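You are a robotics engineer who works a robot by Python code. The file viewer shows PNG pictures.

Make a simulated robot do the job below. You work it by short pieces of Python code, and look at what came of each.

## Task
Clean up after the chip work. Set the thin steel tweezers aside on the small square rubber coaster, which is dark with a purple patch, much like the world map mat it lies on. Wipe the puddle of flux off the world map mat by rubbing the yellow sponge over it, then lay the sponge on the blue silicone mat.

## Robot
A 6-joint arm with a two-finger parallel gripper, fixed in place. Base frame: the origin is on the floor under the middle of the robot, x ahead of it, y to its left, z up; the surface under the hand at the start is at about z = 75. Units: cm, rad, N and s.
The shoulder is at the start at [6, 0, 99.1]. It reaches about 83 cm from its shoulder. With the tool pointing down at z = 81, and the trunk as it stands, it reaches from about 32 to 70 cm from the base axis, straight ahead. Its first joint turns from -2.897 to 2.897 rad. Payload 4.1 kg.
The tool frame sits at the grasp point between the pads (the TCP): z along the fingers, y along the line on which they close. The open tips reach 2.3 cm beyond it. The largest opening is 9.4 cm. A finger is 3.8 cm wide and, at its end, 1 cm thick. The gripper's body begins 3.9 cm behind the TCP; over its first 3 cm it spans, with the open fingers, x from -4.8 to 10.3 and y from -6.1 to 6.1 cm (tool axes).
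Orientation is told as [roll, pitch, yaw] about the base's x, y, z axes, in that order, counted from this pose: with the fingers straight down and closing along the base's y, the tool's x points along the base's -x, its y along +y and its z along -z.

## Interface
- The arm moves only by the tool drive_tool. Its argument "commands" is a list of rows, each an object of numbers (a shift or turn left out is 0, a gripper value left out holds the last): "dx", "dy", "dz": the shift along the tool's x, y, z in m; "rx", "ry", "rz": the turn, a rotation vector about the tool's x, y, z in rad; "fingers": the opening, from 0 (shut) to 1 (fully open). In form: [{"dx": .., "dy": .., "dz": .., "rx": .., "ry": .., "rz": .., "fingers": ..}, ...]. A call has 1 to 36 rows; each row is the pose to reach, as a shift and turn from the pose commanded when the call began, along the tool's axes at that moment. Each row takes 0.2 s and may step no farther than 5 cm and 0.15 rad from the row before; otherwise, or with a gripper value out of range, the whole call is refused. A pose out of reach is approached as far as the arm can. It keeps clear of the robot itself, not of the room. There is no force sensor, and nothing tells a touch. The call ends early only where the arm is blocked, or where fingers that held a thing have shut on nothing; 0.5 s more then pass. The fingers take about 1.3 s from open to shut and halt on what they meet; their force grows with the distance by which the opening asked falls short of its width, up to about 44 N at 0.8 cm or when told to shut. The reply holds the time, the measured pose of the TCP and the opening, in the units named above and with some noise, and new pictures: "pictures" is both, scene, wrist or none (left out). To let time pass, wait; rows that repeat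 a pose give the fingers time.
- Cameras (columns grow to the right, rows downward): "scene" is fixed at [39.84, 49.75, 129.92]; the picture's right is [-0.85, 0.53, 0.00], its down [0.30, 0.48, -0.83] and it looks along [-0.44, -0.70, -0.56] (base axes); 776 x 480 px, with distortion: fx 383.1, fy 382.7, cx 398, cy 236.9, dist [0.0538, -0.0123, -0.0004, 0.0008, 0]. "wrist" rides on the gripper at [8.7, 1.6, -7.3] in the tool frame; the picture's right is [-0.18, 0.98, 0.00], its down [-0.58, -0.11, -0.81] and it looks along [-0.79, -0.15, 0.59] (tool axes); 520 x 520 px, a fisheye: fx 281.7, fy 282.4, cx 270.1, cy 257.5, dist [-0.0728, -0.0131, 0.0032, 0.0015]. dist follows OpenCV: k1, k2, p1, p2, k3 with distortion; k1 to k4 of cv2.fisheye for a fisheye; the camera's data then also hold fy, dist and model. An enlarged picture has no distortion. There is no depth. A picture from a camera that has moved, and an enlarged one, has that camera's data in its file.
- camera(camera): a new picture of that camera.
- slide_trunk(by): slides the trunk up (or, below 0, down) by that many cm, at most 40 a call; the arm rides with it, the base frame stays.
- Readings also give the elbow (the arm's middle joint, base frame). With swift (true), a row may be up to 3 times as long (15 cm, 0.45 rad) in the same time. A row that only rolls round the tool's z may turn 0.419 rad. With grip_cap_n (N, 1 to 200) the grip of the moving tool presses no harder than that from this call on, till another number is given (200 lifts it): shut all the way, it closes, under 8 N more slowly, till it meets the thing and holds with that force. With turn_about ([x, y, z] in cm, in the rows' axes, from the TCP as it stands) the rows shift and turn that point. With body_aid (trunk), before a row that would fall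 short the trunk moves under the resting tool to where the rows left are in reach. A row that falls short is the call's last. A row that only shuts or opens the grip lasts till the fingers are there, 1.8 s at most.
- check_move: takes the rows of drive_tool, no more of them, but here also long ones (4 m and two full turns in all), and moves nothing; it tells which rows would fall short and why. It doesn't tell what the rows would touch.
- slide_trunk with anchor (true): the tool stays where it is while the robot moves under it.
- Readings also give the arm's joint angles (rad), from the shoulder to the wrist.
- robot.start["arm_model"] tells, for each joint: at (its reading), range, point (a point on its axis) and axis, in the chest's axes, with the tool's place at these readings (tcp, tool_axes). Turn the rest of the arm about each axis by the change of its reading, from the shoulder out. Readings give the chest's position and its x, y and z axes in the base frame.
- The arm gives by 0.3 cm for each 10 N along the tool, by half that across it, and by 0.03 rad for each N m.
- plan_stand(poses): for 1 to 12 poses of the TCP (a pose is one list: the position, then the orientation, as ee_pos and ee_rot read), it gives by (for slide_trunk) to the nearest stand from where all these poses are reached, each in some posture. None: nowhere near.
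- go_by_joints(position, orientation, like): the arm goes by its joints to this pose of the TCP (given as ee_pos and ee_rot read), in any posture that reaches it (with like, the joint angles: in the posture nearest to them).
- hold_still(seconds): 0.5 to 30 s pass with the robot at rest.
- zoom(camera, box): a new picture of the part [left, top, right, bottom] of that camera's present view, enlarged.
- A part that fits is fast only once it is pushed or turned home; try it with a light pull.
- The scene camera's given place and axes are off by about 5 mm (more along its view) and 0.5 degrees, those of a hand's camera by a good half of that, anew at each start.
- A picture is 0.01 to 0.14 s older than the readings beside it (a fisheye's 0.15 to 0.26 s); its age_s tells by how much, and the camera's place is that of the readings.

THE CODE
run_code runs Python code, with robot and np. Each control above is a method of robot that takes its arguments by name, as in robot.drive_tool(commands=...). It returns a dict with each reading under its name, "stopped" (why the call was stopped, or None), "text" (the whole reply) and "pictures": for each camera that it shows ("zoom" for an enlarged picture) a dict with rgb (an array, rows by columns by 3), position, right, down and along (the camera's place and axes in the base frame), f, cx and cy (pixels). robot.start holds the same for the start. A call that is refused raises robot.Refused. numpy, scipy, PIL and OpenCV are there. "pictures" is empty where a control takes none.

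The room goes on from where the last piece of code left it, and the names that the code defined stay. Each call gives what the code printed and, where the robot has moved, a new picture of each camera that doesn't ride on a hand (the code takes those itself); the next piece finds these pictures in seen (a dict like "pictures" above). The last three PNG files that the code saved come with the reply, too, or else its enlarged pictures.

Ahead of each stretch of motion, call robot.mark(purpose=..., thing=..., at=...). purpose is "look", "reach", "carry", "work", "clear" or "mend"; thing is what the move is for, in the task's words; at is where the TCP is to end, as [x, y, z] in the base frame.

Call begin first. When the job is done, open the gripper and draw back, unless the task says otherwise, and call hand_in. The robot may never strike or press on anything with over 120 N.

Request:
begin()

```text
The code runs in /workdir/runs/start0.
clock: 0.0
ee_pos: [22.52, -38.25, 95.02]
ee_rot: [0.0, 0.0, 0.0]
width: 9.37
joint angles: [1.161, 0.264, 0.0, 1.892, 0.0, 0.986, -1.161]
elbow: [10.64, -10.63, 128.21]
trunk travel left (down, up): [-42.1, 16.9]
chest position: [0.07, -0.11, 99.06]
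chest axes: [[1.0, -0.0002, 0.0], [0.0002, 1.0, 0.0], [0.0, 0.0, 1.0]]
at 0 s; pictures: scene
```

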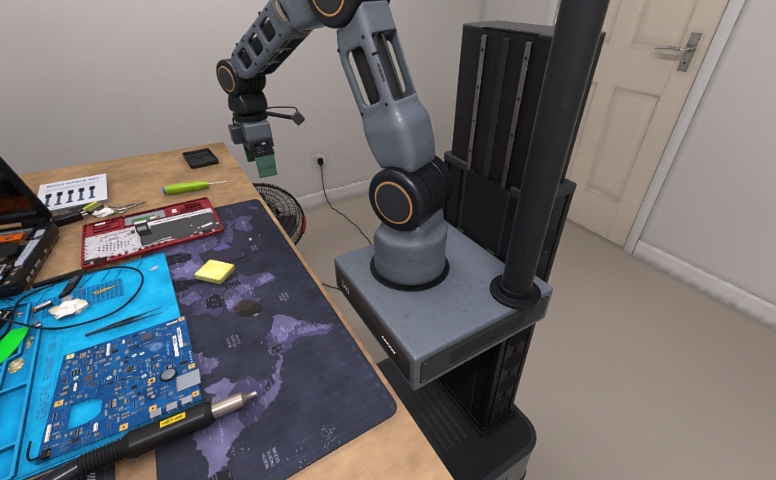

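```python
print(robot.start.keys())
for k,v in robot.start.items():
    if k!='pictures': print(k, v)
from PIL import Image
def save(p,name):
    Image.fromarray(np.asarray(p['rgb']).astype(np.uint8)).save(name)
r=robot.zoom(camera='scene',box=[140,200,340,350])
p=r['pictures']['zoom']; print({k:v for k,v in p.items() if k!='rgb'}, p['rgb'].shape)
save(p,'z1.png'); z1=p
r=robot.zoom(camera='scene',box=[0,240,200,390]); z2=r['pictures']['zoom']; save(z2,'z2.png')
r=robot.camera(camera='wrist'); w0=r['pictures']['wrist']; save(w0,'w0.png')
print({k:v for k,v in w0.items() if k!='rgb'})
print({k:v for k,v in robot.start['pictures']['scene'].items() if k!='rgb'})
```

```text
dict_keys(['stopped', 'text', 'clock', 'ee_pos', 'ee_rot', 'width', 'joint angles', 'elbow', 'trunk travel left (down, up)', 'chest position', 'chest axes', 'pictures', 'arm_model'])
stopped None
text clock: 0.0
ee_pos: [22.52, -38.25, 95.02]
ee_rot: [0.0, 0.0, 0.0]
width: 9.37
joint angles: [1.161, 0.264, 0.0, 1.892, 0.0, 0.986, -1.161]
elbow: [10.64, -10.63, 128.21]
trunk travel left (down, up): [-42.1, 16.9]
chest position: [0.07, -0.11, 99.06]
chest axes: [[1.0, -0.0002, 0.0], [0.0002, 1.0, 0.0], [0.0, 0.0, 1.0]]
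clock 0.0
ee_pos [22.52, -38.25, 95.02]
ee_rot [0.0, 0.0, 0.0]
width 9.37
joint angles [1.161, 0.264, 0.0, 1.892, 0.0, 0.986, -1.161]
elbow [10.64, -10.63, 128.21]
trunk travel left (down, up) [-42.1, 16.9]
chest position [0.07, -0.11, 99.06]
chest axes [[1.0, -0.0002, 0.0], [0.0002, 1.0, 0.0], [0.0, 0.0, 1.0]]
arm_model {'at': [1.16099, 0.26424, 0.0, 1.89141, 0.0, 0.98594, -1.16082], 'range': [[-2.86234, 2.86234], [-1.46608, 2.05949], [0.0, 0.0], [0.03491, 2.56563], [-2.86234, 2.86234], [-2.00713, 2.00713], [-3.00197, 3.00197]], 'point': [[6.0, 0.0, -16.08], [6.0, 0.0, 0.01], [6.98, -2.24, 9.05], [10.64, -10.68, 29.19], [15.02, -20.76, 26.27], [22.63, -38.28, 13.62], [22.63, -38.28, 6.62]], 'axis': [[0.0, 0.0, -1.0], [0.9172, 0.3984, 0.0], [0.0, 0.0, 0.0], [0.9172, 0.3984, 0.0], [0.3322, -0.7648, -0.552], [0.9172, 0.3984, -0.0001], [-0.0001, -0.0001, -1.0]], 'slides': [False, False, False, False, False, False, False], 'tcp': [22.63, -38.28, -4.08], 'tool_axes': [[-1.0, 0.0002, 0.0001], [0.0002, 1.0, -0.0001], [-0.0001, -0.0001, -1.0]]}
{'position': array([ 39.84,  49.75, 129.92]), 'right': array([-0.8471,  0.5315,  0.    ]), 'down': array([ 0.2992,  0.4769, -0.8265]), 'along': array([-0.4392, -0.7001, -0.563 ]), 'f': 1232.5, 'cx': 887.7, 'cy': 118.5, 'age_s': 0.133} (481, 776, 3)
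{'position': array([ 13.78, -36.62, 102.55]), 'right': array([1.837e-01, 9.830e-01, 1.000e-04]), 'down': array([ 0.581 , -0.1086,  0.8066]), 'along': array([ 0.7929, -0.1482, -0.591 ]), 'f': 281.7, 'cx': 270.1, 'cy': 257.5, 'fy': 282.4, 'dist': array([-0.0728, -0.0131,  0.0032,  0.0015]), 'model': 'fisheye', 'age_s': 0.233}
{'position': array([ 39.84,  49.75, 129.92]), 'right': array([-0.8471,  0.5315,  0.    ]), 'down': array([ 0.2992,  0.4769, -0.8265]), 'along': array([-0.4392, -0.7001, -0.563 ]), 'f': 383.1, 'cx': 398.0, 'cy': 236.9, 'fy': 382.7, 'dist': array([ 0.0538, -0.0123, -0.0004,  0.0008,  0.    ]), 'model': 'radial', 'age_s': 0.133}
at 0 s; pictures: z1.png, z2.png, w0.png
```

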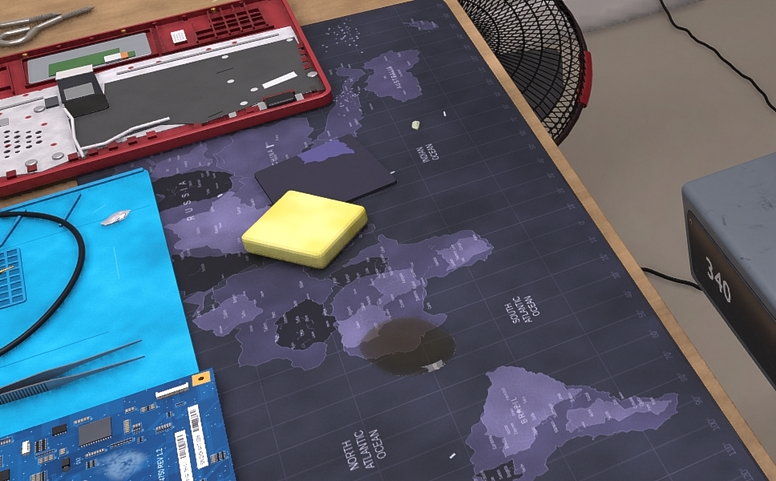

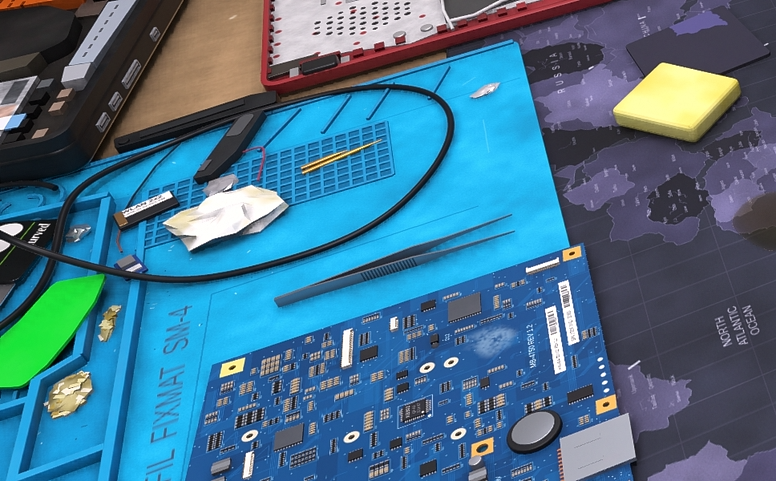

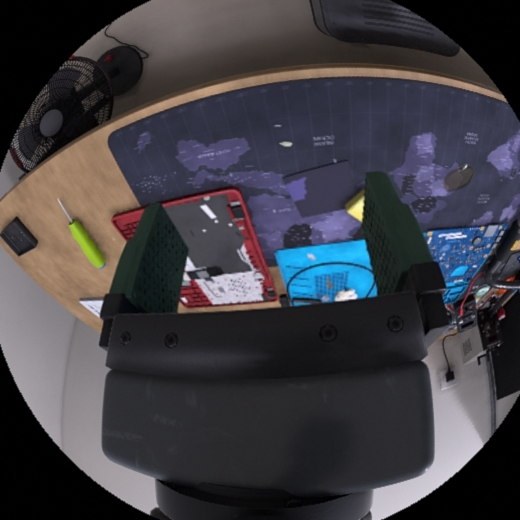

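```python
import cv2
from scipy.spatial.transform import Rotation as Rot
def ray(p,u,v):
    K=np.array([[p['f'],0,p['cx']],[0,p.get('fy',p['f']),p['cy']],[0,0,1.]])
    pt=np.array([[[u,v]]],float)
    if p.get('model')=='fisheye':
        n=cv2.fisheye.undistortPoints(pt,K,np.array(p['dist'],float))[0,0]
    elif p.get('model')=='radial':
        n=cv2.undistortPoints(pt,K,np.array(p['dist'],float))[0,0]
    else:
        n=[(u-p['cx'])/p['f'],(v-p['cy'])/p.get('fy',p['f'])]
    d=np.array(p['right'])*n[0]+np.array(p['down'])*n[1]+np.array(p['along'])
    return np.array(p['position'],float),d/np.linalg.norm(d)
def onz(p,u,v,z):
    o,d=ray(p,u,v); return o+d*(z-o[2])/d[2]
def proj(p,X):
    d=np.array(X,float)-np.array(p['position'])
    c=np.array([d@p['right'],d@p['down'],d@p['along']])
    K=np.array([[p['f'],0,p['cx']],[0,p.get('fy',p['f']),p['cy']],[0,0,1.]])
    if p.get('model')=='fisheye':
        return cv2.fisheye.projectPoints(c.reshape(1,1,3),np.zeros(3),np.zeros(3),K,np.array(p['dist'],float))[0][0,0]
    D=np.array(p['dist'],float) if p.get('model')=='radial' else np.zeros(5)
    return cv2.projectPoints(c.reshape(1,1,3),np.zeros(3),np.zeros(3),K,D)[0][0,0]
def tri(obs):
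    A=np.zeros((3,3));b=np.zeros(3);R=[]
    for p,u,v in obs:
        o,d=ray(p,u,v);M=np.eye(3)-np.outer(d,d);A+=M;b+=M@o;R.append((o,M))
    X=np.linalg.solve(A,b)
    return X,[round(float(np.linalg.norm(M@(X-o))),2) for o,M in R]
def zoom(cam,box,name):
    p=robot.zoom(camera=cam,box=box)['pictures']['zoom']; save(p,name); return p
np.set_printoptions(precision=2,suppress=True)
z3=zoom('scene',[180,225,280,295],'z3.png')
z4=zoom('scene',[70,285,190,360],'z4.png')
wz1=zoom('wrist',[260,110,400,250],'wz1.png')
print({k:v for k,v in wz1.items() if k!='rgb'})
```

```text
{'position': array([ 13.78, -36.62, 102.55]), 'right': array([0.18, 0.98, 0.  ]), 'down': array([ 0.58, -0.11,  0.81]), 'along': array([ 0.79, -0.15, -0.59]), 'f': 812.1, 'cx': 37.2, 'cy': 541.4, 'age_s': 0.233}
at 0 s; pictures: z3.png, z4.png, wz1.png
```

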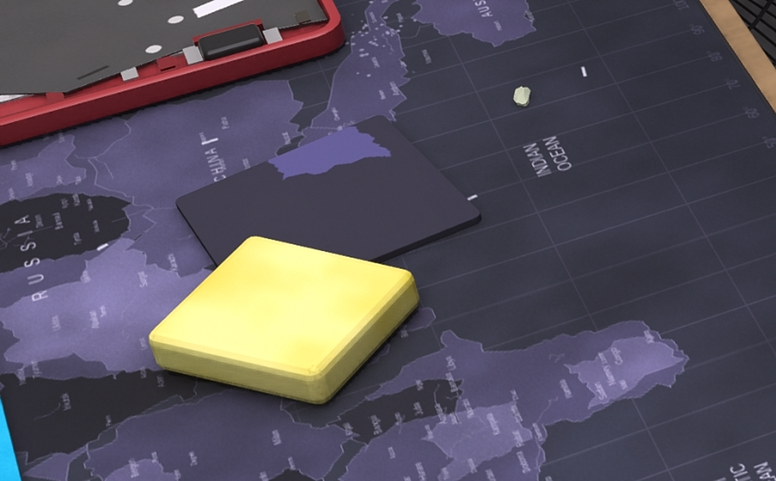

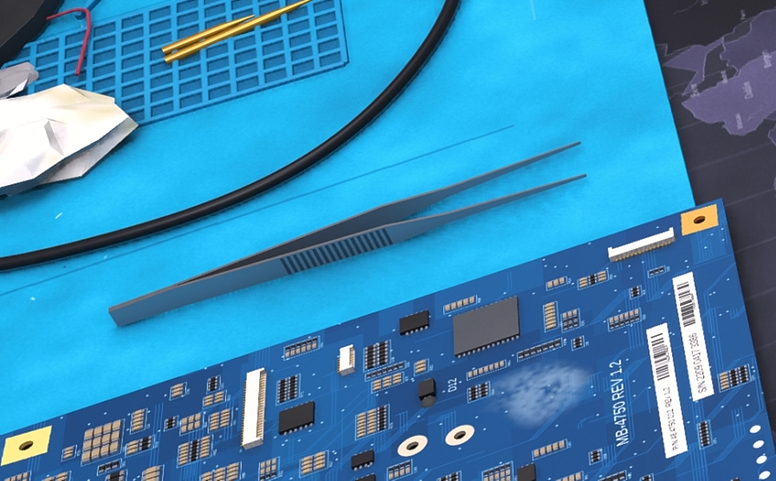

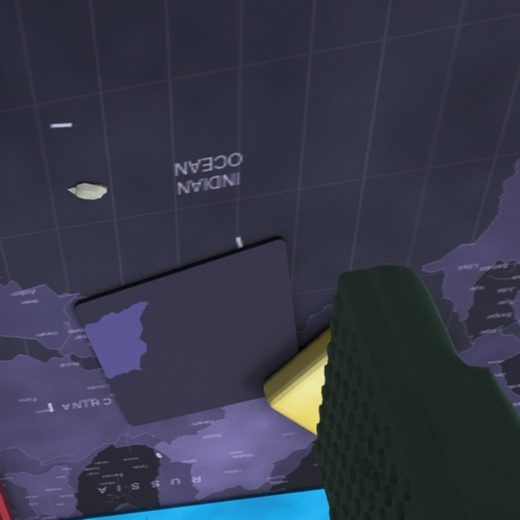

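```python
for n,a,b in [('w1',(584,71),(61,125)),('crumb',(521,97),(88,190)),('w2',(472,198),(239,242)),('w3',(103,246),(158,455)),('w4',(209,141),(50,407)),('cA',(481,212),(285,239)),('cB',(382,115),(75,304)),('cC',(176,202),(129,427))]:
    print(n,*tri([(z3,*a),(wz1,*b)]))
print('tw')
for q in [(119,326),(110,308),(580,143),(585,176),(290,275),(392,245)]:
    print(q,onz(z4,*q,75.5),onz(z4,*q,76.3))
print('sponge top')
for q in [(250,236),(412,270),(320,375),(149,338)]:
    print(q,onz(z3,*q,77))
print('sponge bottom')
for q in [(420,305),(325,405),(155,366)]:
    print(q,onz(z3,*q,75.3))
print('puddle')
for q in [(360,345),(455,345),(405,317),(410,375),(408,346)]:
    print(q,onz(z1,*q,75.3))
z5=zoom('scene',[215,285,280,330],'z5.png')
wz2=zoom('wrist',[400,130,520,310],'wz2.png')
wz3=zoom('wrist',[260,220,400,320],'wz3.png')
```

```text
w1 [ 26.9  -38.14  75.18] [0.5, 0.5]
crumb [ 29.31 -37.57  75.26] [0.49, 0.49]
w2 [ 32.39 -32.27  75.24] [0.52, 0.52]
w3 [ 43.55 -36.04  75.38] [0.49, 0.49]
w4 [ 39.41 -40.67  75.36] [0.49, 0.49]
cA [ 32.36 -30.67  75.62] [0.48, 0.48]
cB [ 33.87 -38.71  75.53] [0.48, 0.48]
cC [ 41.08 -37.21  75.55] [0.56, 0.56]
tw
(119, 326) [ 61.46 -20.64  75.5 ] [ 61.14 -19.61  76.3 ]
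(110, 308) [ 61.69 -21.57  75.5 ] [ 61.37 -20.53  76.3 ]
(580, 143) [ 49.57 -21.81  75.5 ] [ 49.43 -20.76  76.3 ]
(585, 176) [ 49.59 -20.16  75.5 ] [ 49.45 -19.13  76.3 ]
(290, 275) [ 57.29 -20.29  75.5 ] [ 57.03 -19.26  76.3 ]
(392, 245) [ 54.72 -20.06  75.5 ] [ 54.5  -19.03  76.3 ]
sponge top
(250, 236) [ 38.96 -30.81  77.  ]
(412, 270) [ 34.88 -26.13  77.  ]
(320, 375) [ 38.48 -22.29  77.  ]
(149, 338) [ 42.62 -26.97  77.  ]
sponge bottom
(420, 305) [ 34.93 -26.53  75.3 ]
(325, 405) [ 38.6  -23.02  75.3 ]
(155, 366) [ 42.78 -27.84  75.3 ]
puddle
(360, 345) [ 38.2  -14.43  75.3 ]
(455, 345) [ 33.21 -11.3   75.3 ]
(405, 317) [ 35.19 -15.49  75.3 ]
(410, 375) [ 36.23 -10.21  75.3 ]
(408, 346) [ 35.7  -12.76  75.3 ]
at 0 s; pictures: z5.png, wz2.png, wz3.png
```

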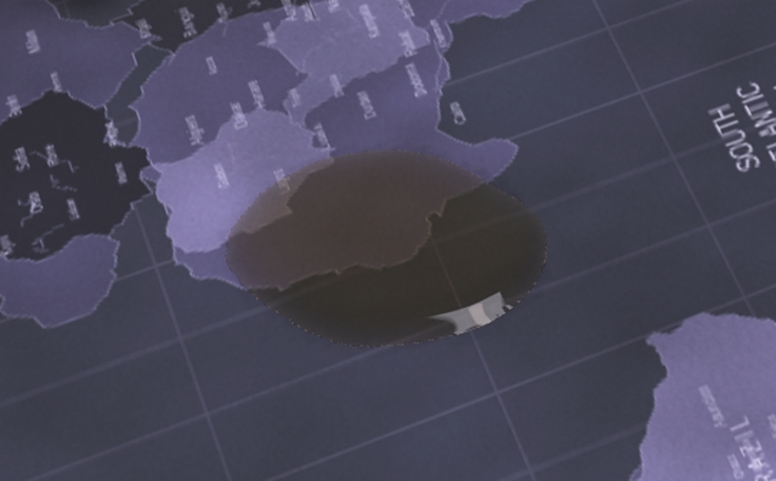

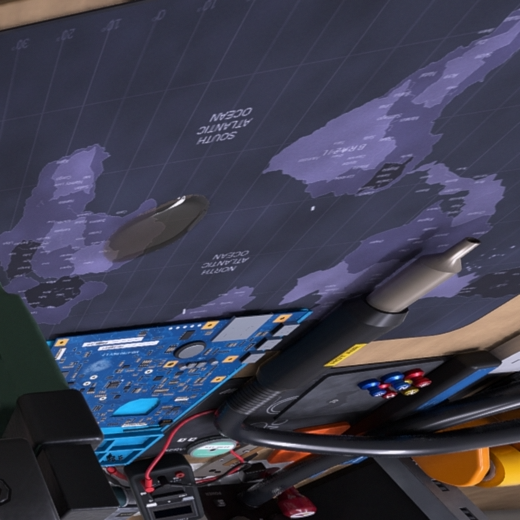

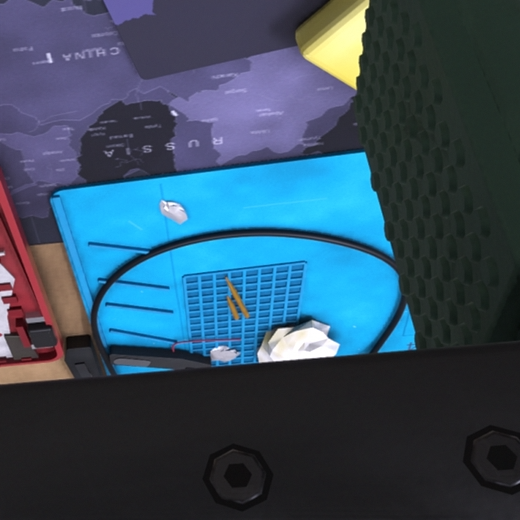

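```python
def projN(p,X):
    d=X-np.array(p['position'])
    c=np.stack([d@p['right'],d@p['down'],d@p['along']],-1).reshape(-1,1,3)
    K=np.array([[p['f'],0,p['cx']],[0,p.get('fy',p['f']),p['cy']],[0,0,1.]])
    if p.get('model')=='fisheye':
        uv=cv2.fisheye.projectPoints(c,np.zeros(3),np.zeros(3),K,np.array(p['dist'],float))[0]
    else:
        D=np.array(p['dist'],float) if p.get('model')=='radial' else np.zeros(5)
        x=c[:,0,0]/c[:,0,2];y=c[:,0,1]/c[:,0,2];r2=x*x+y*y
        k=1+D[0]*r2+D[1]*r2**2+D[4]*r2**3
        xd=x*k+2*D[2]*x*y+D[3]*(r2+2*x*x);yd=y*k+D[2]*(r2+2*y*y)+2*D[3]*x*y
        uv=np.stack([K[0,0]*xd+K[0,2],K[1,1]*yd+K[1,2]],-1)
    uv=uv.reshape(-1,2); uv[c[:,0,2]<=0]=-1000
    return uv.reshape(X.shape[:-1]+(2,))
def top(p,x0,x1,y0,y1,z,s,name=None,grid=5):
    # picture: right=+x, up=+y
    xs=np.arange(x0,x1,1/s);ys=np.arange(y1,y0,-1/s)
    X=np.stack(list(np.meshgrid(xs,ys))+[np.full((len(ys),len(xs)),z)],-1)
    uv=projN(p,X).astype(np.float32)
    im=cv2.remap(np.asarray(p['rgb']).astype(np.uint8),uv[...,0],uv[...,1],cv2.INTER_CUBIC)
    if grid:
        ov=im.copy()
        for x in range(int(np.ceil(x0/grid))*grid,int(x1)+1,grid):
            u=int(round((x-x0)*s));cv2.line(ov,(u,0),(u,im.shape[0]),(255,255,255),1)
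        for y in range(int(np.ceil(y0/grid))*grid,int(y1)+1,grid):
            v=int(round((y1-y)*s));cv2.line(ov,(0,v),(im.shape[1],v),(255,255,255),1)
        im=cv2.addWeighted(im,0.7,ov,0.3,0)
        for x in range(int(np.ceil(x0/grid))*grid,int(x1)+1,grid):
            cv2.putText(im,str(x),(int((x-x0)*s)+2,12),0,0.4,(255,255,0),1)
        for y in range(int(np.ceil(y0/grid))*grid,int(y1)+1,grid):
            cv2.putText(im,str(y),(2,int((y1-y)*s)-2),0,0.4,(255,255,0),1)
    if name: Image.fromarray(im).save(name)
    return im
z6=robot.zoom(camera='scene',box=[20,200,310,380])['pictures']['zoom']
top(z6,24,70,-46,-4,75.4,20,'top1.png');
z7=zoom('scene',[90,240,200,330],'z7.png')
```

```text
at 0 s; pictures: top1.png, z7.png
```

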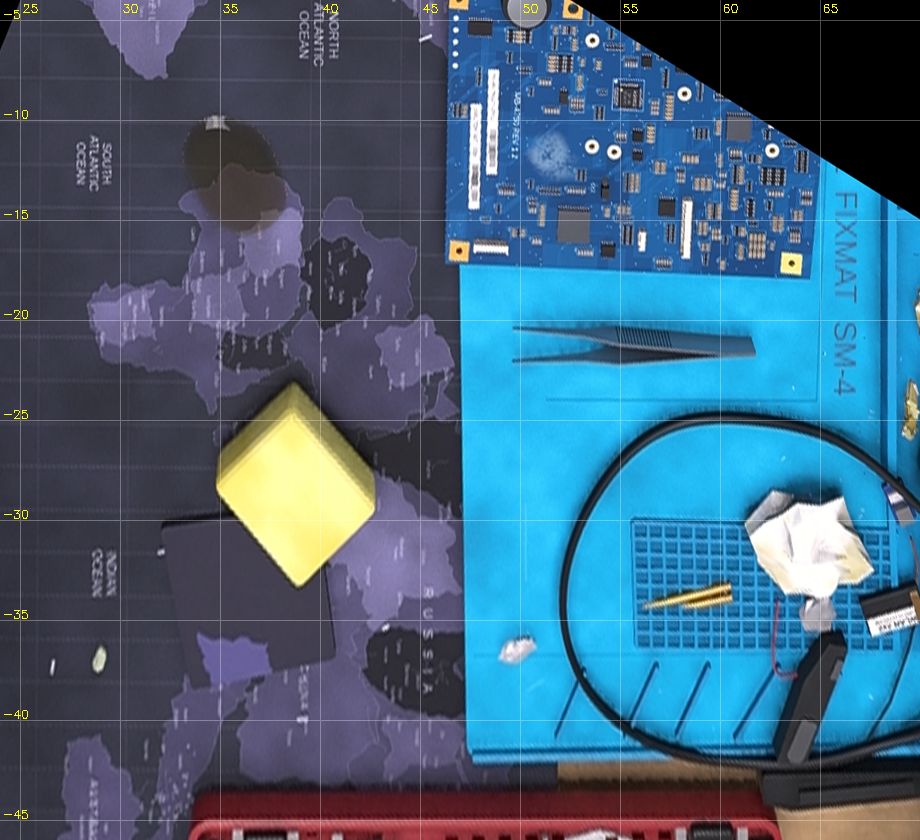

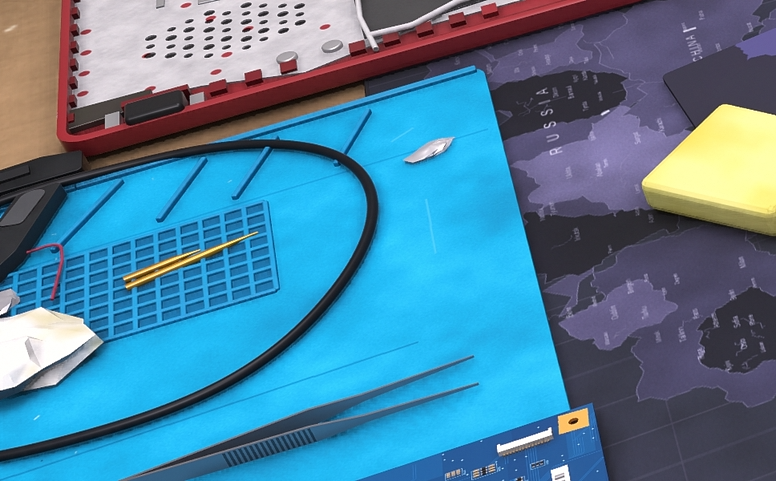

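```python
from scipy.interpolate import PchipInterpolator, CubicSpline
R0=np.diag([-1.,1,-1])
def Rof(rpy): return Rot.from_euler('xyz',rpy).as_matrix()@R0
cmd={'p':np.array([22.52,-38.25,95.02]),'rpy':np.zeros(3),'w':9.4}
def rows_of(samples):
    Rc=Rof(cmd['rpy']);rows=[]
    for s in samples:
        d=Rc.T@(s[:3]-cmd['p'])/100; rv=Rot.from_matrix(Rc.T@Rof(s[3:6])).as_rotvec()
        rows.append(dict(dx=float(d[0]),dy=float(d[1]),dz=float(d[2]),rx=float(rv[0]),ry=float(rv[1]),rz=float(rv[2]),fingers=float(np.clip(s[6]/9.4,0,1))))
    return rows
def path(wps,speed=15.,nmin=2):
    # wps: [x,y,z,yaw,width]; smooth curve through them, eased
    P=[np.r_[cmd['p'],cmd['rpy'],cmd['w']]]+[np.array([w[0],w[1],w[2],0,0,w[3],w[4]],float) for w in wps]
    P=np.array(P)
    seg=np.maximum.reduce([np.linalg.norm(np.diff(P[:,:3],axis=0),axis=1),np.abs(np.diff(P[:,5]))*25,np.full(len(P)-1,1e-3)])
    s=np.r_[0,np.cumsum(seg)]
    f=PchipInterpolator(s,P)
    n=max(nmin,int(np.ceil(s[-1]/speed/0.2)))
    while True:
        t=np.arange(1,n+1)/n; e=0.5-0.5*np.cos(np.pi*t)
        S=f(e*s[-1]);D=np.diff(np.vstack([P[0],S]),axis=0)
        if np.linalg.norm(D[:,:3],axis=1).max()<4.8 and np.abs(D[:,5]).max()<0.145: return S
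        n+=1
log=[]
def run(S,pictures='none',**k):
    r=robot.drive_tool(commands=rows_of(S),pictures=pictures,**k)
    cmd['p']=S[-1][:3].copy();cmd['rpy']=S[-1][3:6].copy();cmd['w']=float(S[-1][6])
    print('cmd',cmd['p'],round(cmd['rpy'][2],3),'| meas',r['ee_pos'],r['ee_rot'],'w',r['width'],'t',r['clock'],'stopped',r['stopped'])
    if r['stopped']: print(r['text'])
    log.append(r); return r
S=path([[44,-26.5,91,0,5],[55,-21.3,85.5,0,3.2]],speed=16)
print(len(S)); print(robot.check_move(commands=rows_of(S))['text'])
print(robot.plan_stand(poses=[[56.5,-21,78,0,0,0],[36,-33.6,78,0,0,-0.6],[38.8,-27,78,0,0,-0.77],[35.5,-12.7,78,0,0,-0.77],[32,-9,78,0,0,-0.77],[51,-22.5,78,0,0,0]])['text'])
```

```text
13
every row is in reach
by: 0.0
at 0 s; pictures: scene
```

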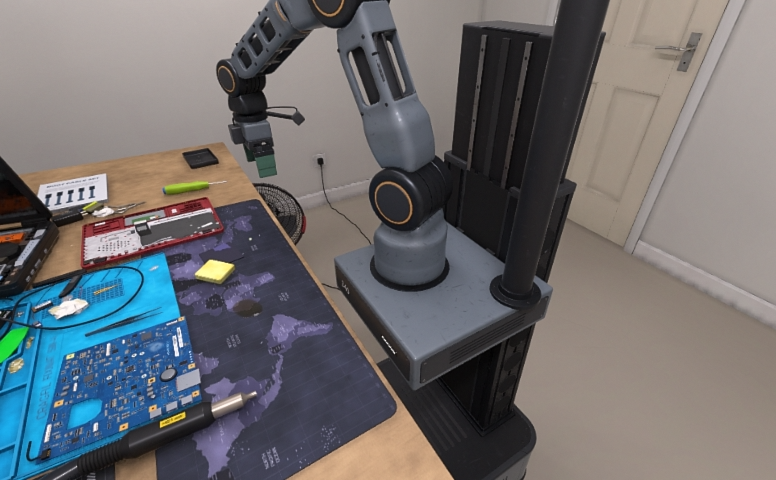

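```python
robot.mark(purpose='reach',thing='thin steel tweezers',at=[56.5,-21.3,78.1])
r=run(S)
w1=robot.camera(camera='wrist')['pictures']['wrist'];save(w1,'w1.png')
w1z=zoom('wrist',[160,50,380,270],'w1z.png')
s1z=zoom('scene',[50,230,200,350],'s1z.png')
print(r['text'])
```

```text
cmd [ 55.  -21.3  85.5] 0.0 | meas [55.09, -21.37, 85.57] [0.0, 0.0, -0.002] w 3.21 t 3.1 stopped None
clock: 3.1
ee_pos: [55.09, -21.37, 85.57]
ee_rot: [0.0, 0.0, -0.002]
width: 3.21
joint angles: [0.408, 0.745, 0.0, 1.436, -0.002, 0.96, -0.405]
elbow: [27.74, -9.55, 119.75]
joints allow a turn about the tool's z of: [3.316, -2.618]
trunk travel left (down, up): [-42.1, 16.9]
chest position: [0.07, -0.11, 99.06]
chest axes: [[1.0, 0.0, 0.0], [0.0, 1.0, 0.0], [0.0, 0.0, 1.0]]
at 3 s; pictures: scene, w1.png, w1z.png, s1z.png
```

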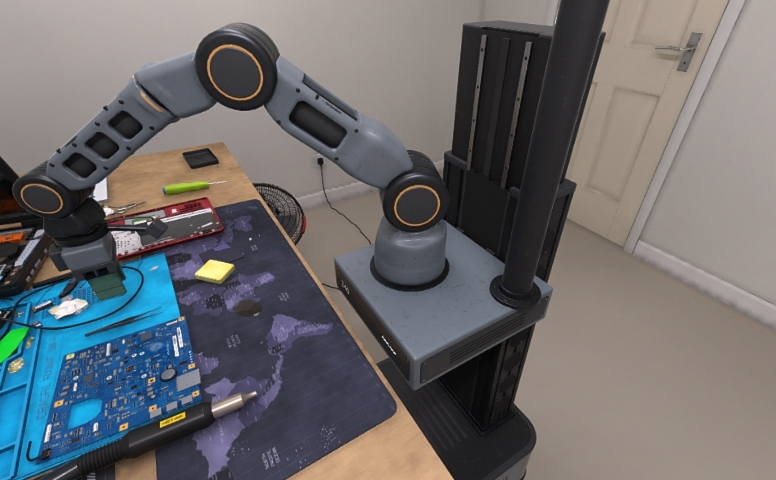

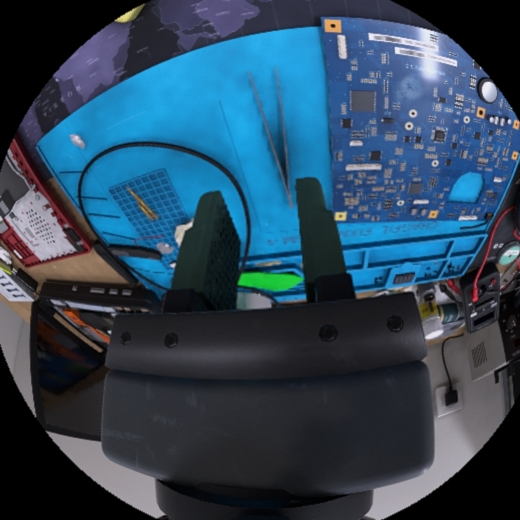

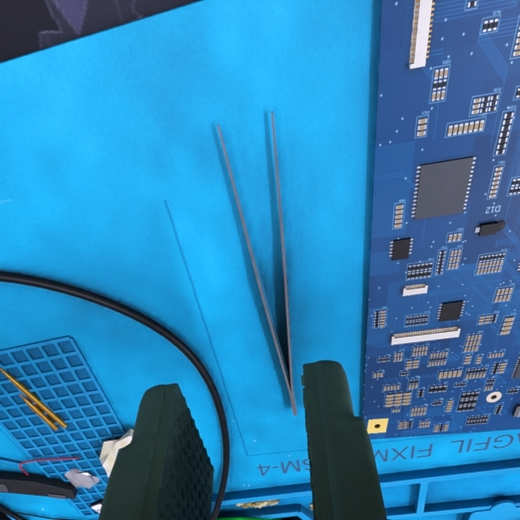

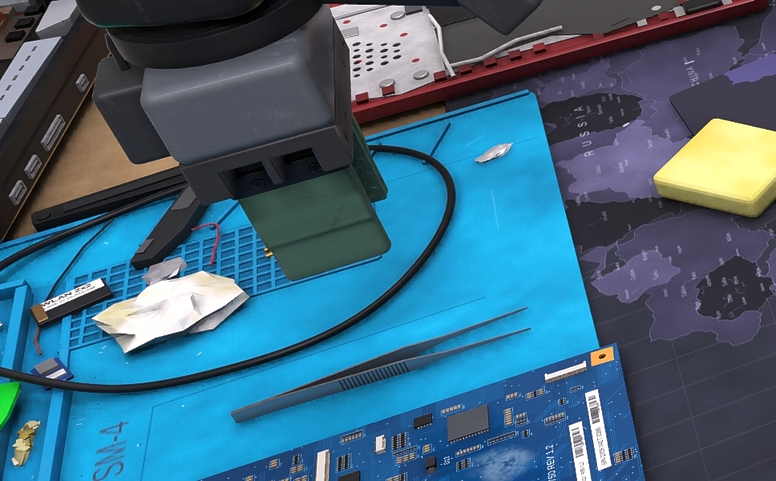

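```python
for n,a,b in [('tipR',(580,143),(218,124)),('tipL',(585,176),(273,111)),('rear top',(109,308),(296,415)),('line end',(513,126),(165,200)),('pcb hole',(27,445),(378,426)),('chip',(517,296),(415,165))]:
    print(n,*tri([(z4,*a),(w1z,*b)]), onz(w1z,*b,75.6), onz(w1z,*b,76.4))
p=np.array(r['ee_pos']);w=r['width']
for sy in (1,-1):
  for sx in (-1,1):
    for t in (0,1):
        X=p+[sx*1.9,sy*(w/2+t),-2.3]
        print(sy,sx,t,proj(w1z,X),proj(s1z,X))
s1f=zoom('scene',[75,260,145,310],'s1f.png')
w1f=zoom('wrist',[180,150,350,320],'w1f.png')
def overlay(pic,pts,name,lines=(),sc=2):
    im=cv2.resize(np.asarray(pic['rgb']).astype(np.uint8),None,fx=sc,fy=sc,interpolation=cv2.INTER_CUBIC)
    f=lambda X: tuple(int(round(a)) for a in (proj(pic,X)+0.5)*sc-0.5)
    for X in pts: cv2.circle(im,f(X),3,(255,0,0),-1)
    for A,B in lines: cv2.line(im,f(A),f(B),(255,60,60),1)
    Image.fromarray(im).save(name)
def fing(p,yaw,w):
    Rz=Rot.from_euler('z',yaw).as_matrix();L=[]
    for sy in (1,-1):
        c=[np.array(p)+Rz@[sx*1.9,sy*(w/2+t),-2.3] for sx,t in [(-1,0),(1,0),(1,1),(-1,1)]]
        for i in range(4): L+= [(c[i],c[(i+1)%4]),(c[i],c[i]+[0,0,2.3])]
    return L
overlay(s1f,[],'o1.png',fing(p,0,w),1);overlay(w1f,[],'o2.png',fing(p,0,w))
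```

```text
tipR [ 49.94 -21.61  75.76] [0.41, 0.41] [ 50.4  -21.66  75.6 ] [ 50.21 -21.57  76.4 ]
tipL [ 49.95 -19.93  75.79] [0.4, 0.4] [ 50.4  -19.95  75.6 ] [ 50.21 -19.93  76.4 ]
rear top [ 61.62 -20.62  76.55] [0.34, 0.34] [ 62.98 -20.82  75.6 ] [ 62.21 -20.76  76.4 ]
line end [ 51.67 -23.95  75.52] [0.42, 0.42] [ 52.08 -24.01  75.6 ] [ 51.81 -23.8   76.4 ]
pcb hole [ 63.53 -16.59  76.15] [0.36, 0.36] [ 64.61 -16.56  75.6 ] [ 63.76 -16.7   76.4 ]
chip [ 52.11 -15.67  75.84] [0.41, 0.41] [ 52.63 -15.62  75.6 ] [ 52.34 -15.8   76.4 ]
1 -1 0 [303.11 342.58] [381.3  239.46]
1 -1 1 [343.61 336.1 ] [382.26 252.51]
1 1 0 [316.46 444.39] [279.86 271.02]
1 1 1 [348.46 440.39] [279.79 284.72]
-1 -1 0 [180.22 362.26] [378.33 199.31]
-1 -1 1 [144.   368.06] [377.44 187.31]
-1 1 0 [218.23 456.66] [280.09 228.88]
-1 1 1 [188.95 460.32] [280.16 216.31]
at 3 s; pictures: w1f.png, o1.png, o2.png
```

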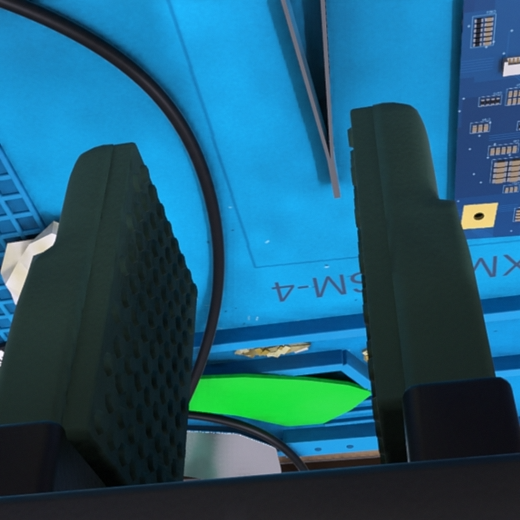

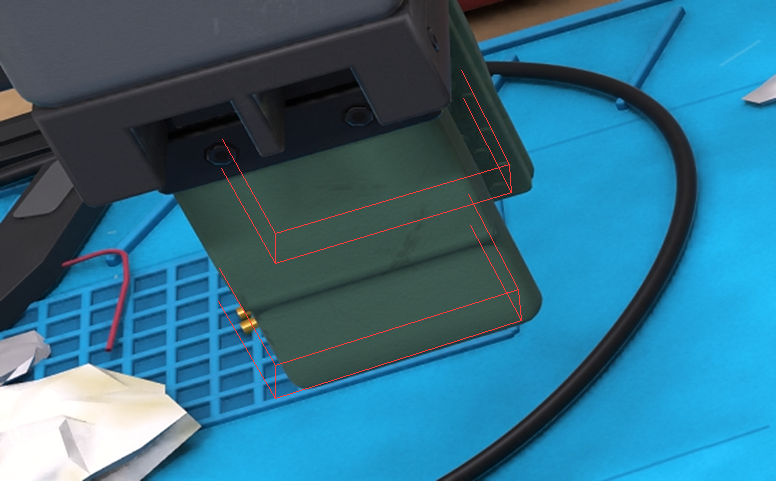

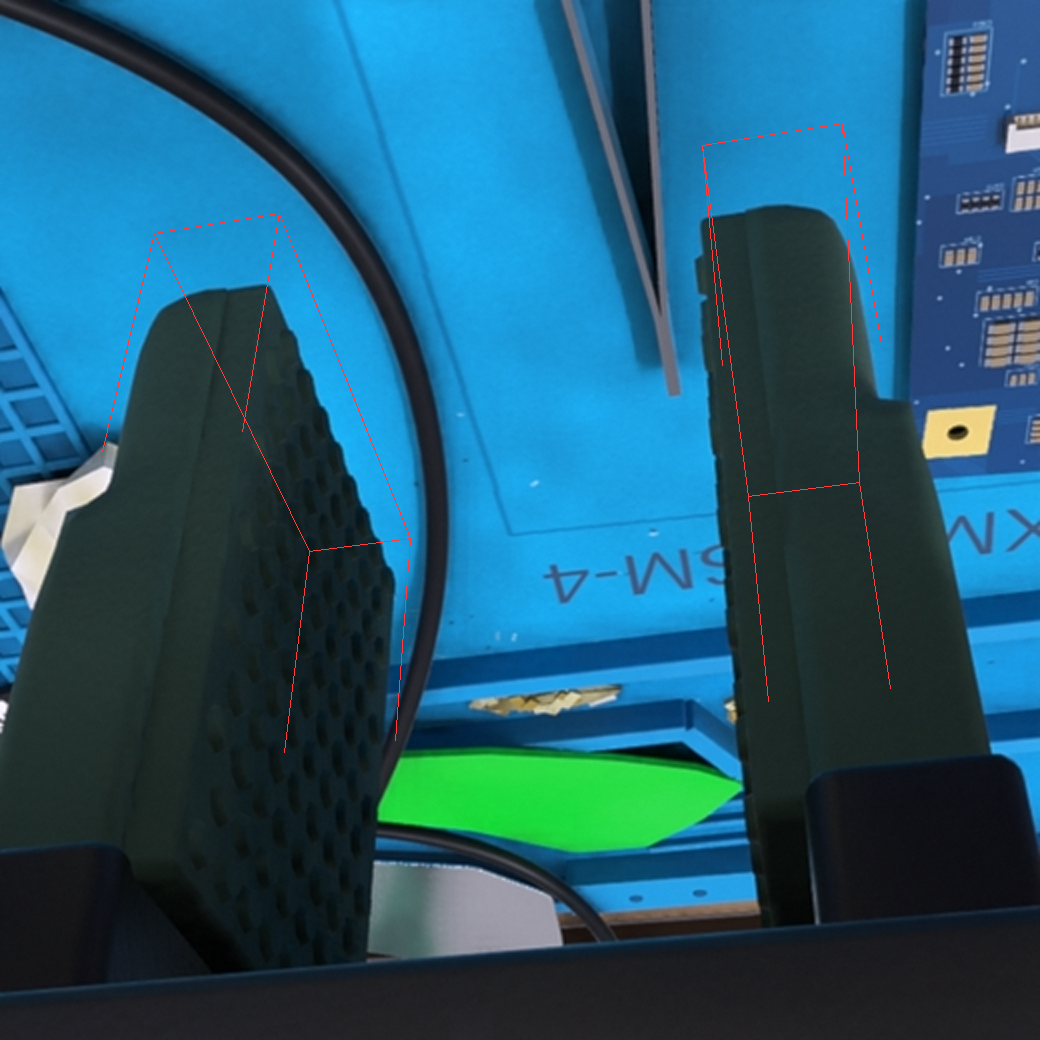

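```python
robot.mark(purpose='reach',thing='thin steel tweezers',at=[56.9,-20.7,78.05])
r=run(path([[56.7,-20.7,81,0.005,3.2],[56.8,-20.65,78.0,0.005,3.2]],speed=7))
w2=robot.camera(camera='wrist')['pictures']['wrist'];save(w2,'w2.png')
w2z=zoom('wrist',[150,70,390,310],'w2z.png')
s2z=zoom('scene',[70,285,190,360],'s2z.png')
```

```text
cmd [ 56.8  -20.65  78.  ] 0.005 | meas [56.88, -20.72, 78.06] [0.002, 0.0, 0.004] w 3.21 t 4.8 stopped None
at 5 s; pictures: scene, w2.png, w2z.png, s2z.png
```

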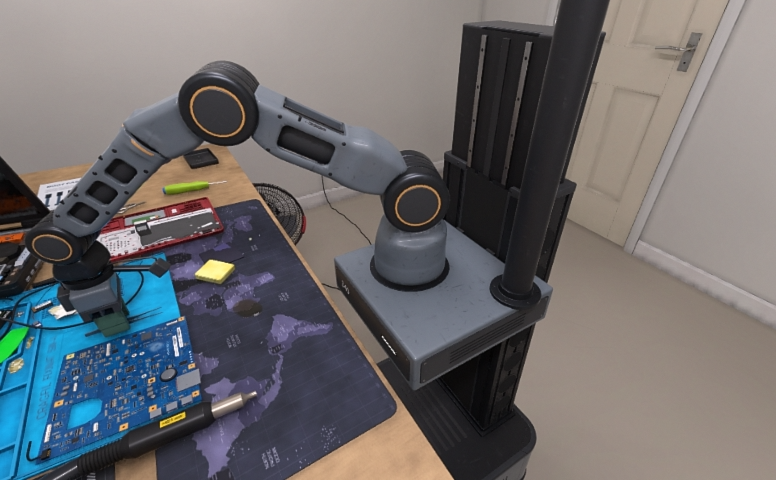

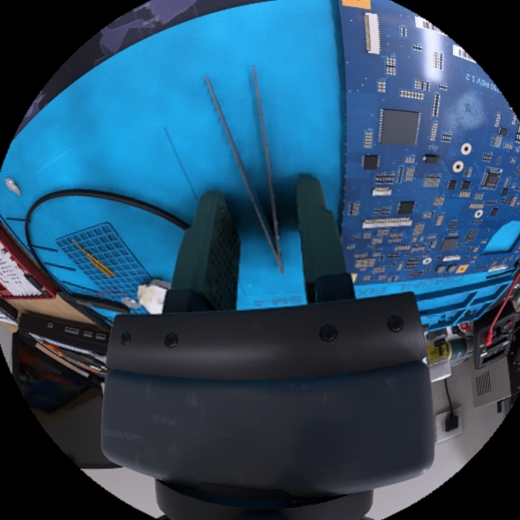

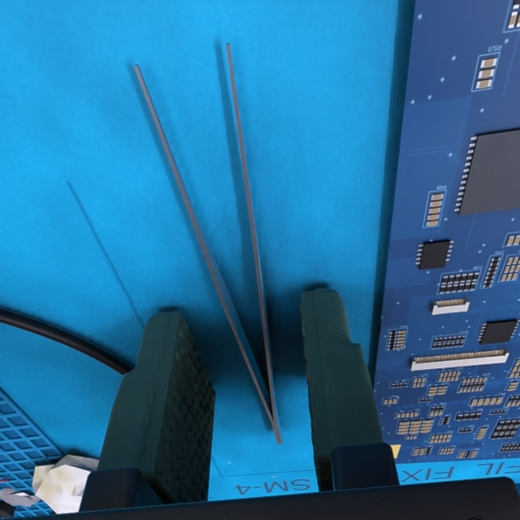

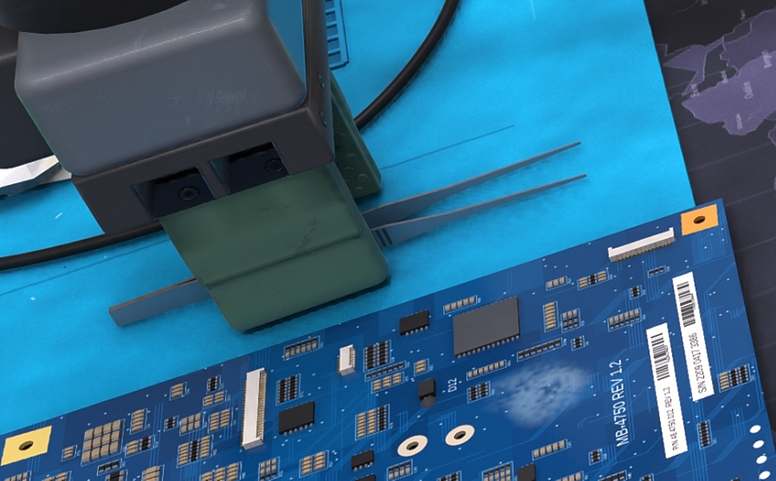

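```python
for n,a,b in [('tipR',(136,65),(218,124)),('tipL',(228,43),(273,111)),('rear top',(280,443),(296,415)),('line end',(68,181),(165,200))]:
    print(n,*tri([(w2z,*a),(w1z,*b)]))
def grip(w,**k): return run(np.array([np.r_[cmd['p'],cmd['rpy'],w]]),**k)
r=grip(0,grip_cap_n=15)
w3z=zoom('wrist',[150,70,390,310],'w3z.png')
s3z=zoom('scene',[70,285,190,360],'s3z.png')
```

```text
tipR [ 50.15 -21.55  76.46] [0.04, 0.04]
tipL [ 49.95 -19.9   77.34] [0.04, 0.04]
rear top [ 62.47 -20.83  76.12] [0.06, 0.06]
line end [ 51.94 -23.95  75.84] [0.06, 0.06]
cmd [ 56.8  -20.65  78.  ] 0.005 | meas [56.91, -20.73, 78.02] [-0.002, -0.002, 0.006] w 0.16 t 6.9 stopped None
at 7 s; pictures: scene, w3z.png, s3z.png
```

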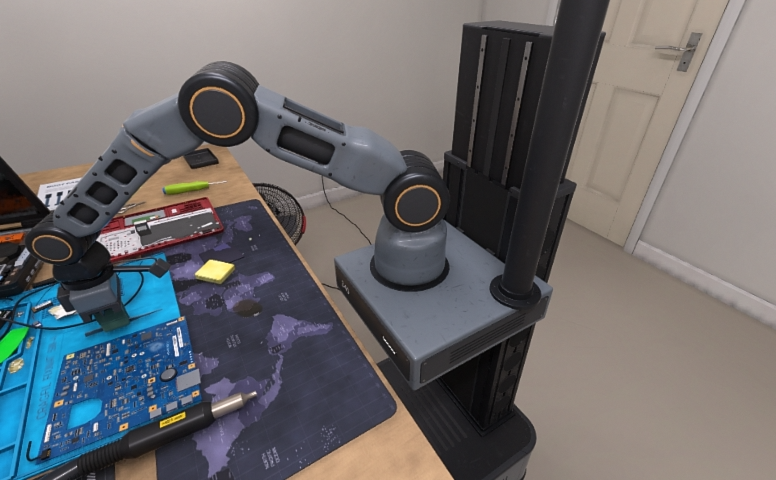

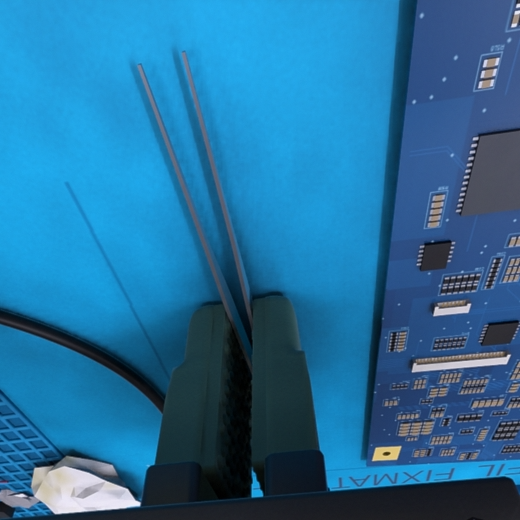

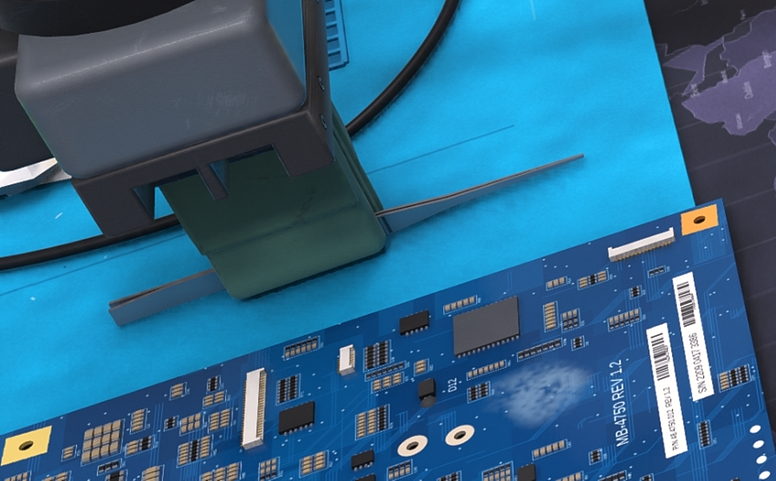

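```python
robot.mark(purpose='carry',thing='thin steel tweezers',at=[36.8,-34.0,78.1])
r=run(path([[56.5,-20.8,81,0.0,0],[48,-26.5,85,-0.25,0],[38.5,-32.8,84,-0.55,0],[36.9,-33.9,82,-0.58,0]],speed=12))
w4=robot.camera(camera='wrist')['pictures']['wrist'];save(w4,'w4.png')
w4z=zoom('wrist',[130,50,410,330],'w4z.png')
s4z=zoom('scene',[180,225,280,295],'s4z.png')
```

```text
cmd [ 36.9 -33.9  82. ] -0.58 | meas [36.91, -34.09, 81.85] [-0.001, -0.004, -0.582] w 0.15 t 10.0 stopped None
at 10 s; pictures: scene, w4.png, w4z.png, s4z.png
```

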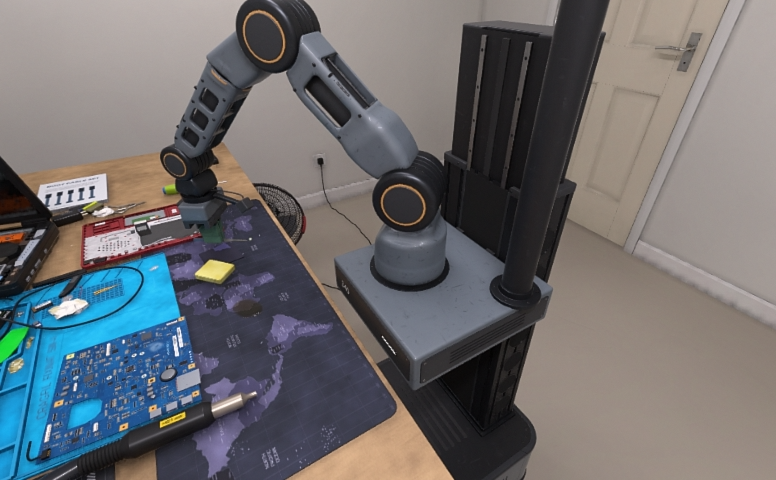

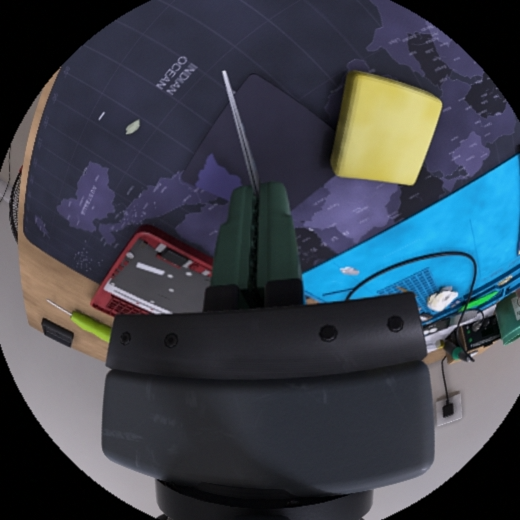

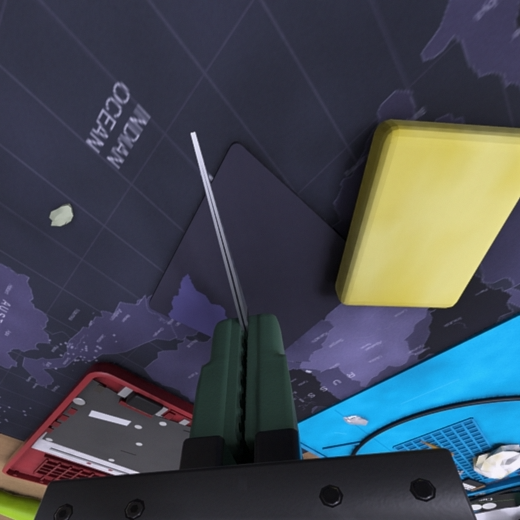

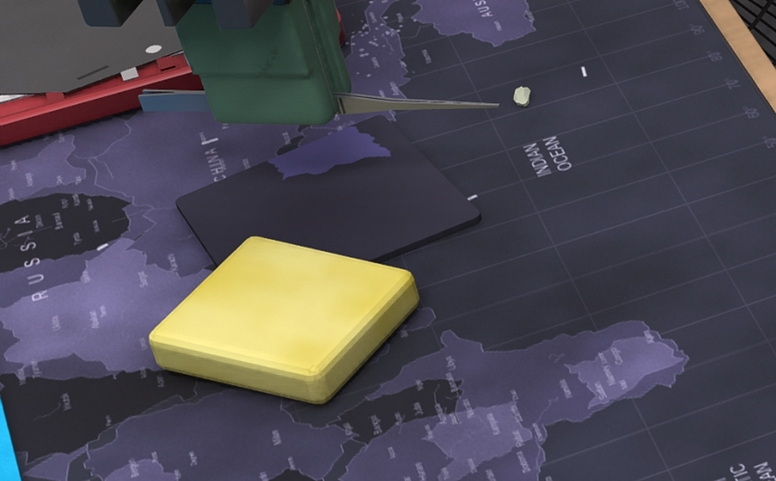

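```python
for n,a,b,c in [('crumb',(521,97),(88,190),(62,215)),('w2',(472,198),(239,242),(210,178)),('cA',(481,212),(285,239),(236,142)),('cB',(382,115),(75,304),(148,308))]:
    print(n,*tri([(z3,*a),(w4z,*c)]),*tri([(wz1,*b),(w4z,*c)]))
print('tip',*tri([(s4z,499,105),(w4z,193,132)]))
a=top(w4,26,48,-42,-20,75.55,25,grid=2); b=top(z3,26,48,-42,-20,75.55,25,grid=2)
Image.fromarray(np.clip(np.hstack([a,b])*1.4,0,255).astype(np.uint8)).save('t.png')
w4s=zoom('wrist',[310,50,460,200],'w4s.png')
```

```text
crumb [ 29.04 -38.34  74.44] [0.23, 0.23] [ 29.47 -37.65  75.64] [0.16, 0.16]
w2 [ 32.35 -32.43  74.9 ] [0.41, 0.41] [ 32.71 -32.42  75.51] [0.09, 0.09]
cA [ 32.29 -30.84  75.27] [0.35, 0.35] [ 32.57 -30.84  75.99] [0.08, 0.08]
cB [ 33.81 -39.07  75.21] [0.4, 0.4] [ 34.05 -38.86  75.92] [0.07, 0.07]
tip [ 30.84 -30.52  79.36] [0.32, 0.32]
at 10 s; pictures: t.png, w4s.png
```

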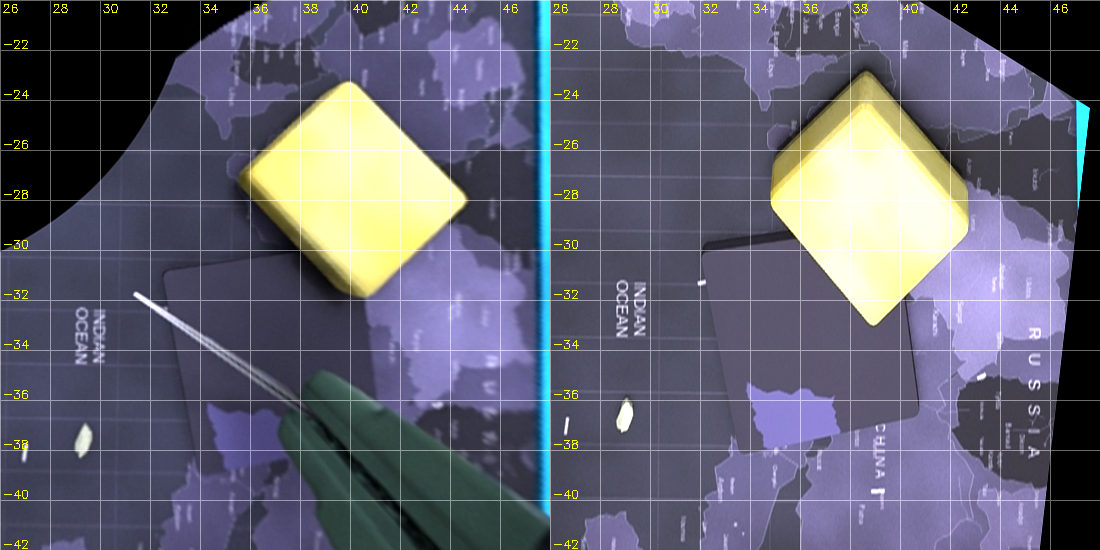

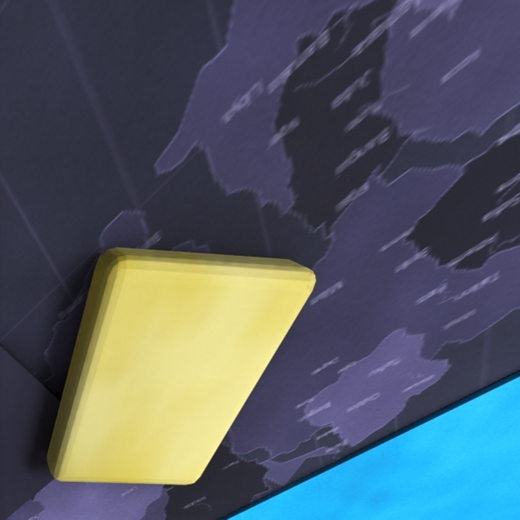

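```python
from scipy.optimize import least_squares
rr=robot.camera(camera='wrist'); w5=rr['pictures']['wrist']; print(rr['text'], w5['position'],w4['position'])
w5z=zoom('wrist',[90,20,290,220],'a.png'); w5y=zoom('wrist',[290,20,510,240],'b.png')
def match(pa,pb,pts,z,s=20,h=1.3,sr=1.5,th=0.6):
    out=[]
    for x,y in pts:
        A=top(pa,x-h,x+h,y-h,y+h,z,s,grid=0);B=top(pb,x-h-sr,x+h+sr,y-h-sr,y+h+sr,z,s,grid=0)
        if (A.sum(-1)==0).any(): continue
        g=lambda I:(lambda G:cv2.GaussianBlur(G,(0,0),1.5)-cv2.GaussianBlur(G,(0,0),8))(cv2.cvtColor(I,cv2.COLOR_RGB2GRAY).astype(np.float32))
        a=g(A);gy,gx=np.gradient(a);ev=np.linalg.eigvalsh([[np.sum(gx*gx),np.sum(gx*gy)],[np.sum(gx*gy),np.sum(gy*gy)]])
        if ev[0]<0.3*ev[1] or a.std()<2: continue
        m=cv2.matchTemplate(g(B),a,cv2.TM_CCOEFF_NORMED);_,mx,_,l=cv2.minMaxLoc(m)
        if mx<th: continue
        dx=l[0]/s-sr;dy=-(l[1]/s-sr)
        out.append(((x,y),proj(pa,[x,y,z]),proj(pb,[x+dx,y+dy,z]),mx,dx,dy))
    return out
g1=[(x,y) for x in np.arange(26,46,1.5) for y in np.arange(-42,-4,1.5)]
M={}
for nm,pb in [('w5z',w5z),('w5y',w5y),('wz1',wz1),('wz2',wz2),('wz3',wz3)]:
    m=match(z1,pb,g1,75.3,th=0.8)
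    d=np.array([[q[4],q[5]] for q in m]); 
    if len(d)==0: print(nm,'none');continue
    md=np.median(d,0)
    m=[q for q in m if np.hypot(q[4]-md[0],q[5]-md[1])<0.45]
    print(nm,len(d),len(m),md)
    for q in m: M.setdefault(('map',)+q[0],[(z1,0,q[1])]).append((pb,1,q[2]))
g2=[(x,y) for x in np.arange(48,64,1.5) for y in np.arange(-16,-4,1.5)]
for nm,pb in [('w1z',w1z),('w2z',w2z),('w1',w1),('w2',w2)]:
    m=match(z2,pb,g2,75.8,th=0.7,h=1.0)
    d=np.array([[q[4],q[5]] for q in m]); 
    if len(d)==0: print(nm,'none');continue
    md=np.median(d,0)
    m=[q for q in m if np.hypot(q[4]-md[0],q[5]-md[1])<0.45]
    print(nm,len(d),len(m),md)
    for q in m: M.setdefault(('pcb',)+q[0],[(z2,0,q[1])]).append((pb,1,q[2]))
s5z=zoom('scene',[190,215,260,260],'c.png')
overlay(s5z,[],'o1.png',fing(log[-1]['ee_pos'],-0.582,0.15),1)
```

```text
taken [ 30.5  -27.72  89.24] [ 30.5  -27.72  89.24]
w5z 30 25 [ 0.4  -0.75]
w5y 50 32 [ 0.57 -0.65]
wz1 53 39 [ 0.95 -0.7 ]
wz2 70 66 [ 0.8  -0.52]
wz3 31 22 [ 1.05 -0.7 ]
w1z 28 18 [0.93 0.1 ]
w2z 21 3 [0.15 0.45]
w1 51 51 [0.85 0.  ]
w2 42 40 [0.8  0.05]
at 10 s; pictures: b.png, c.png, o1.png
```

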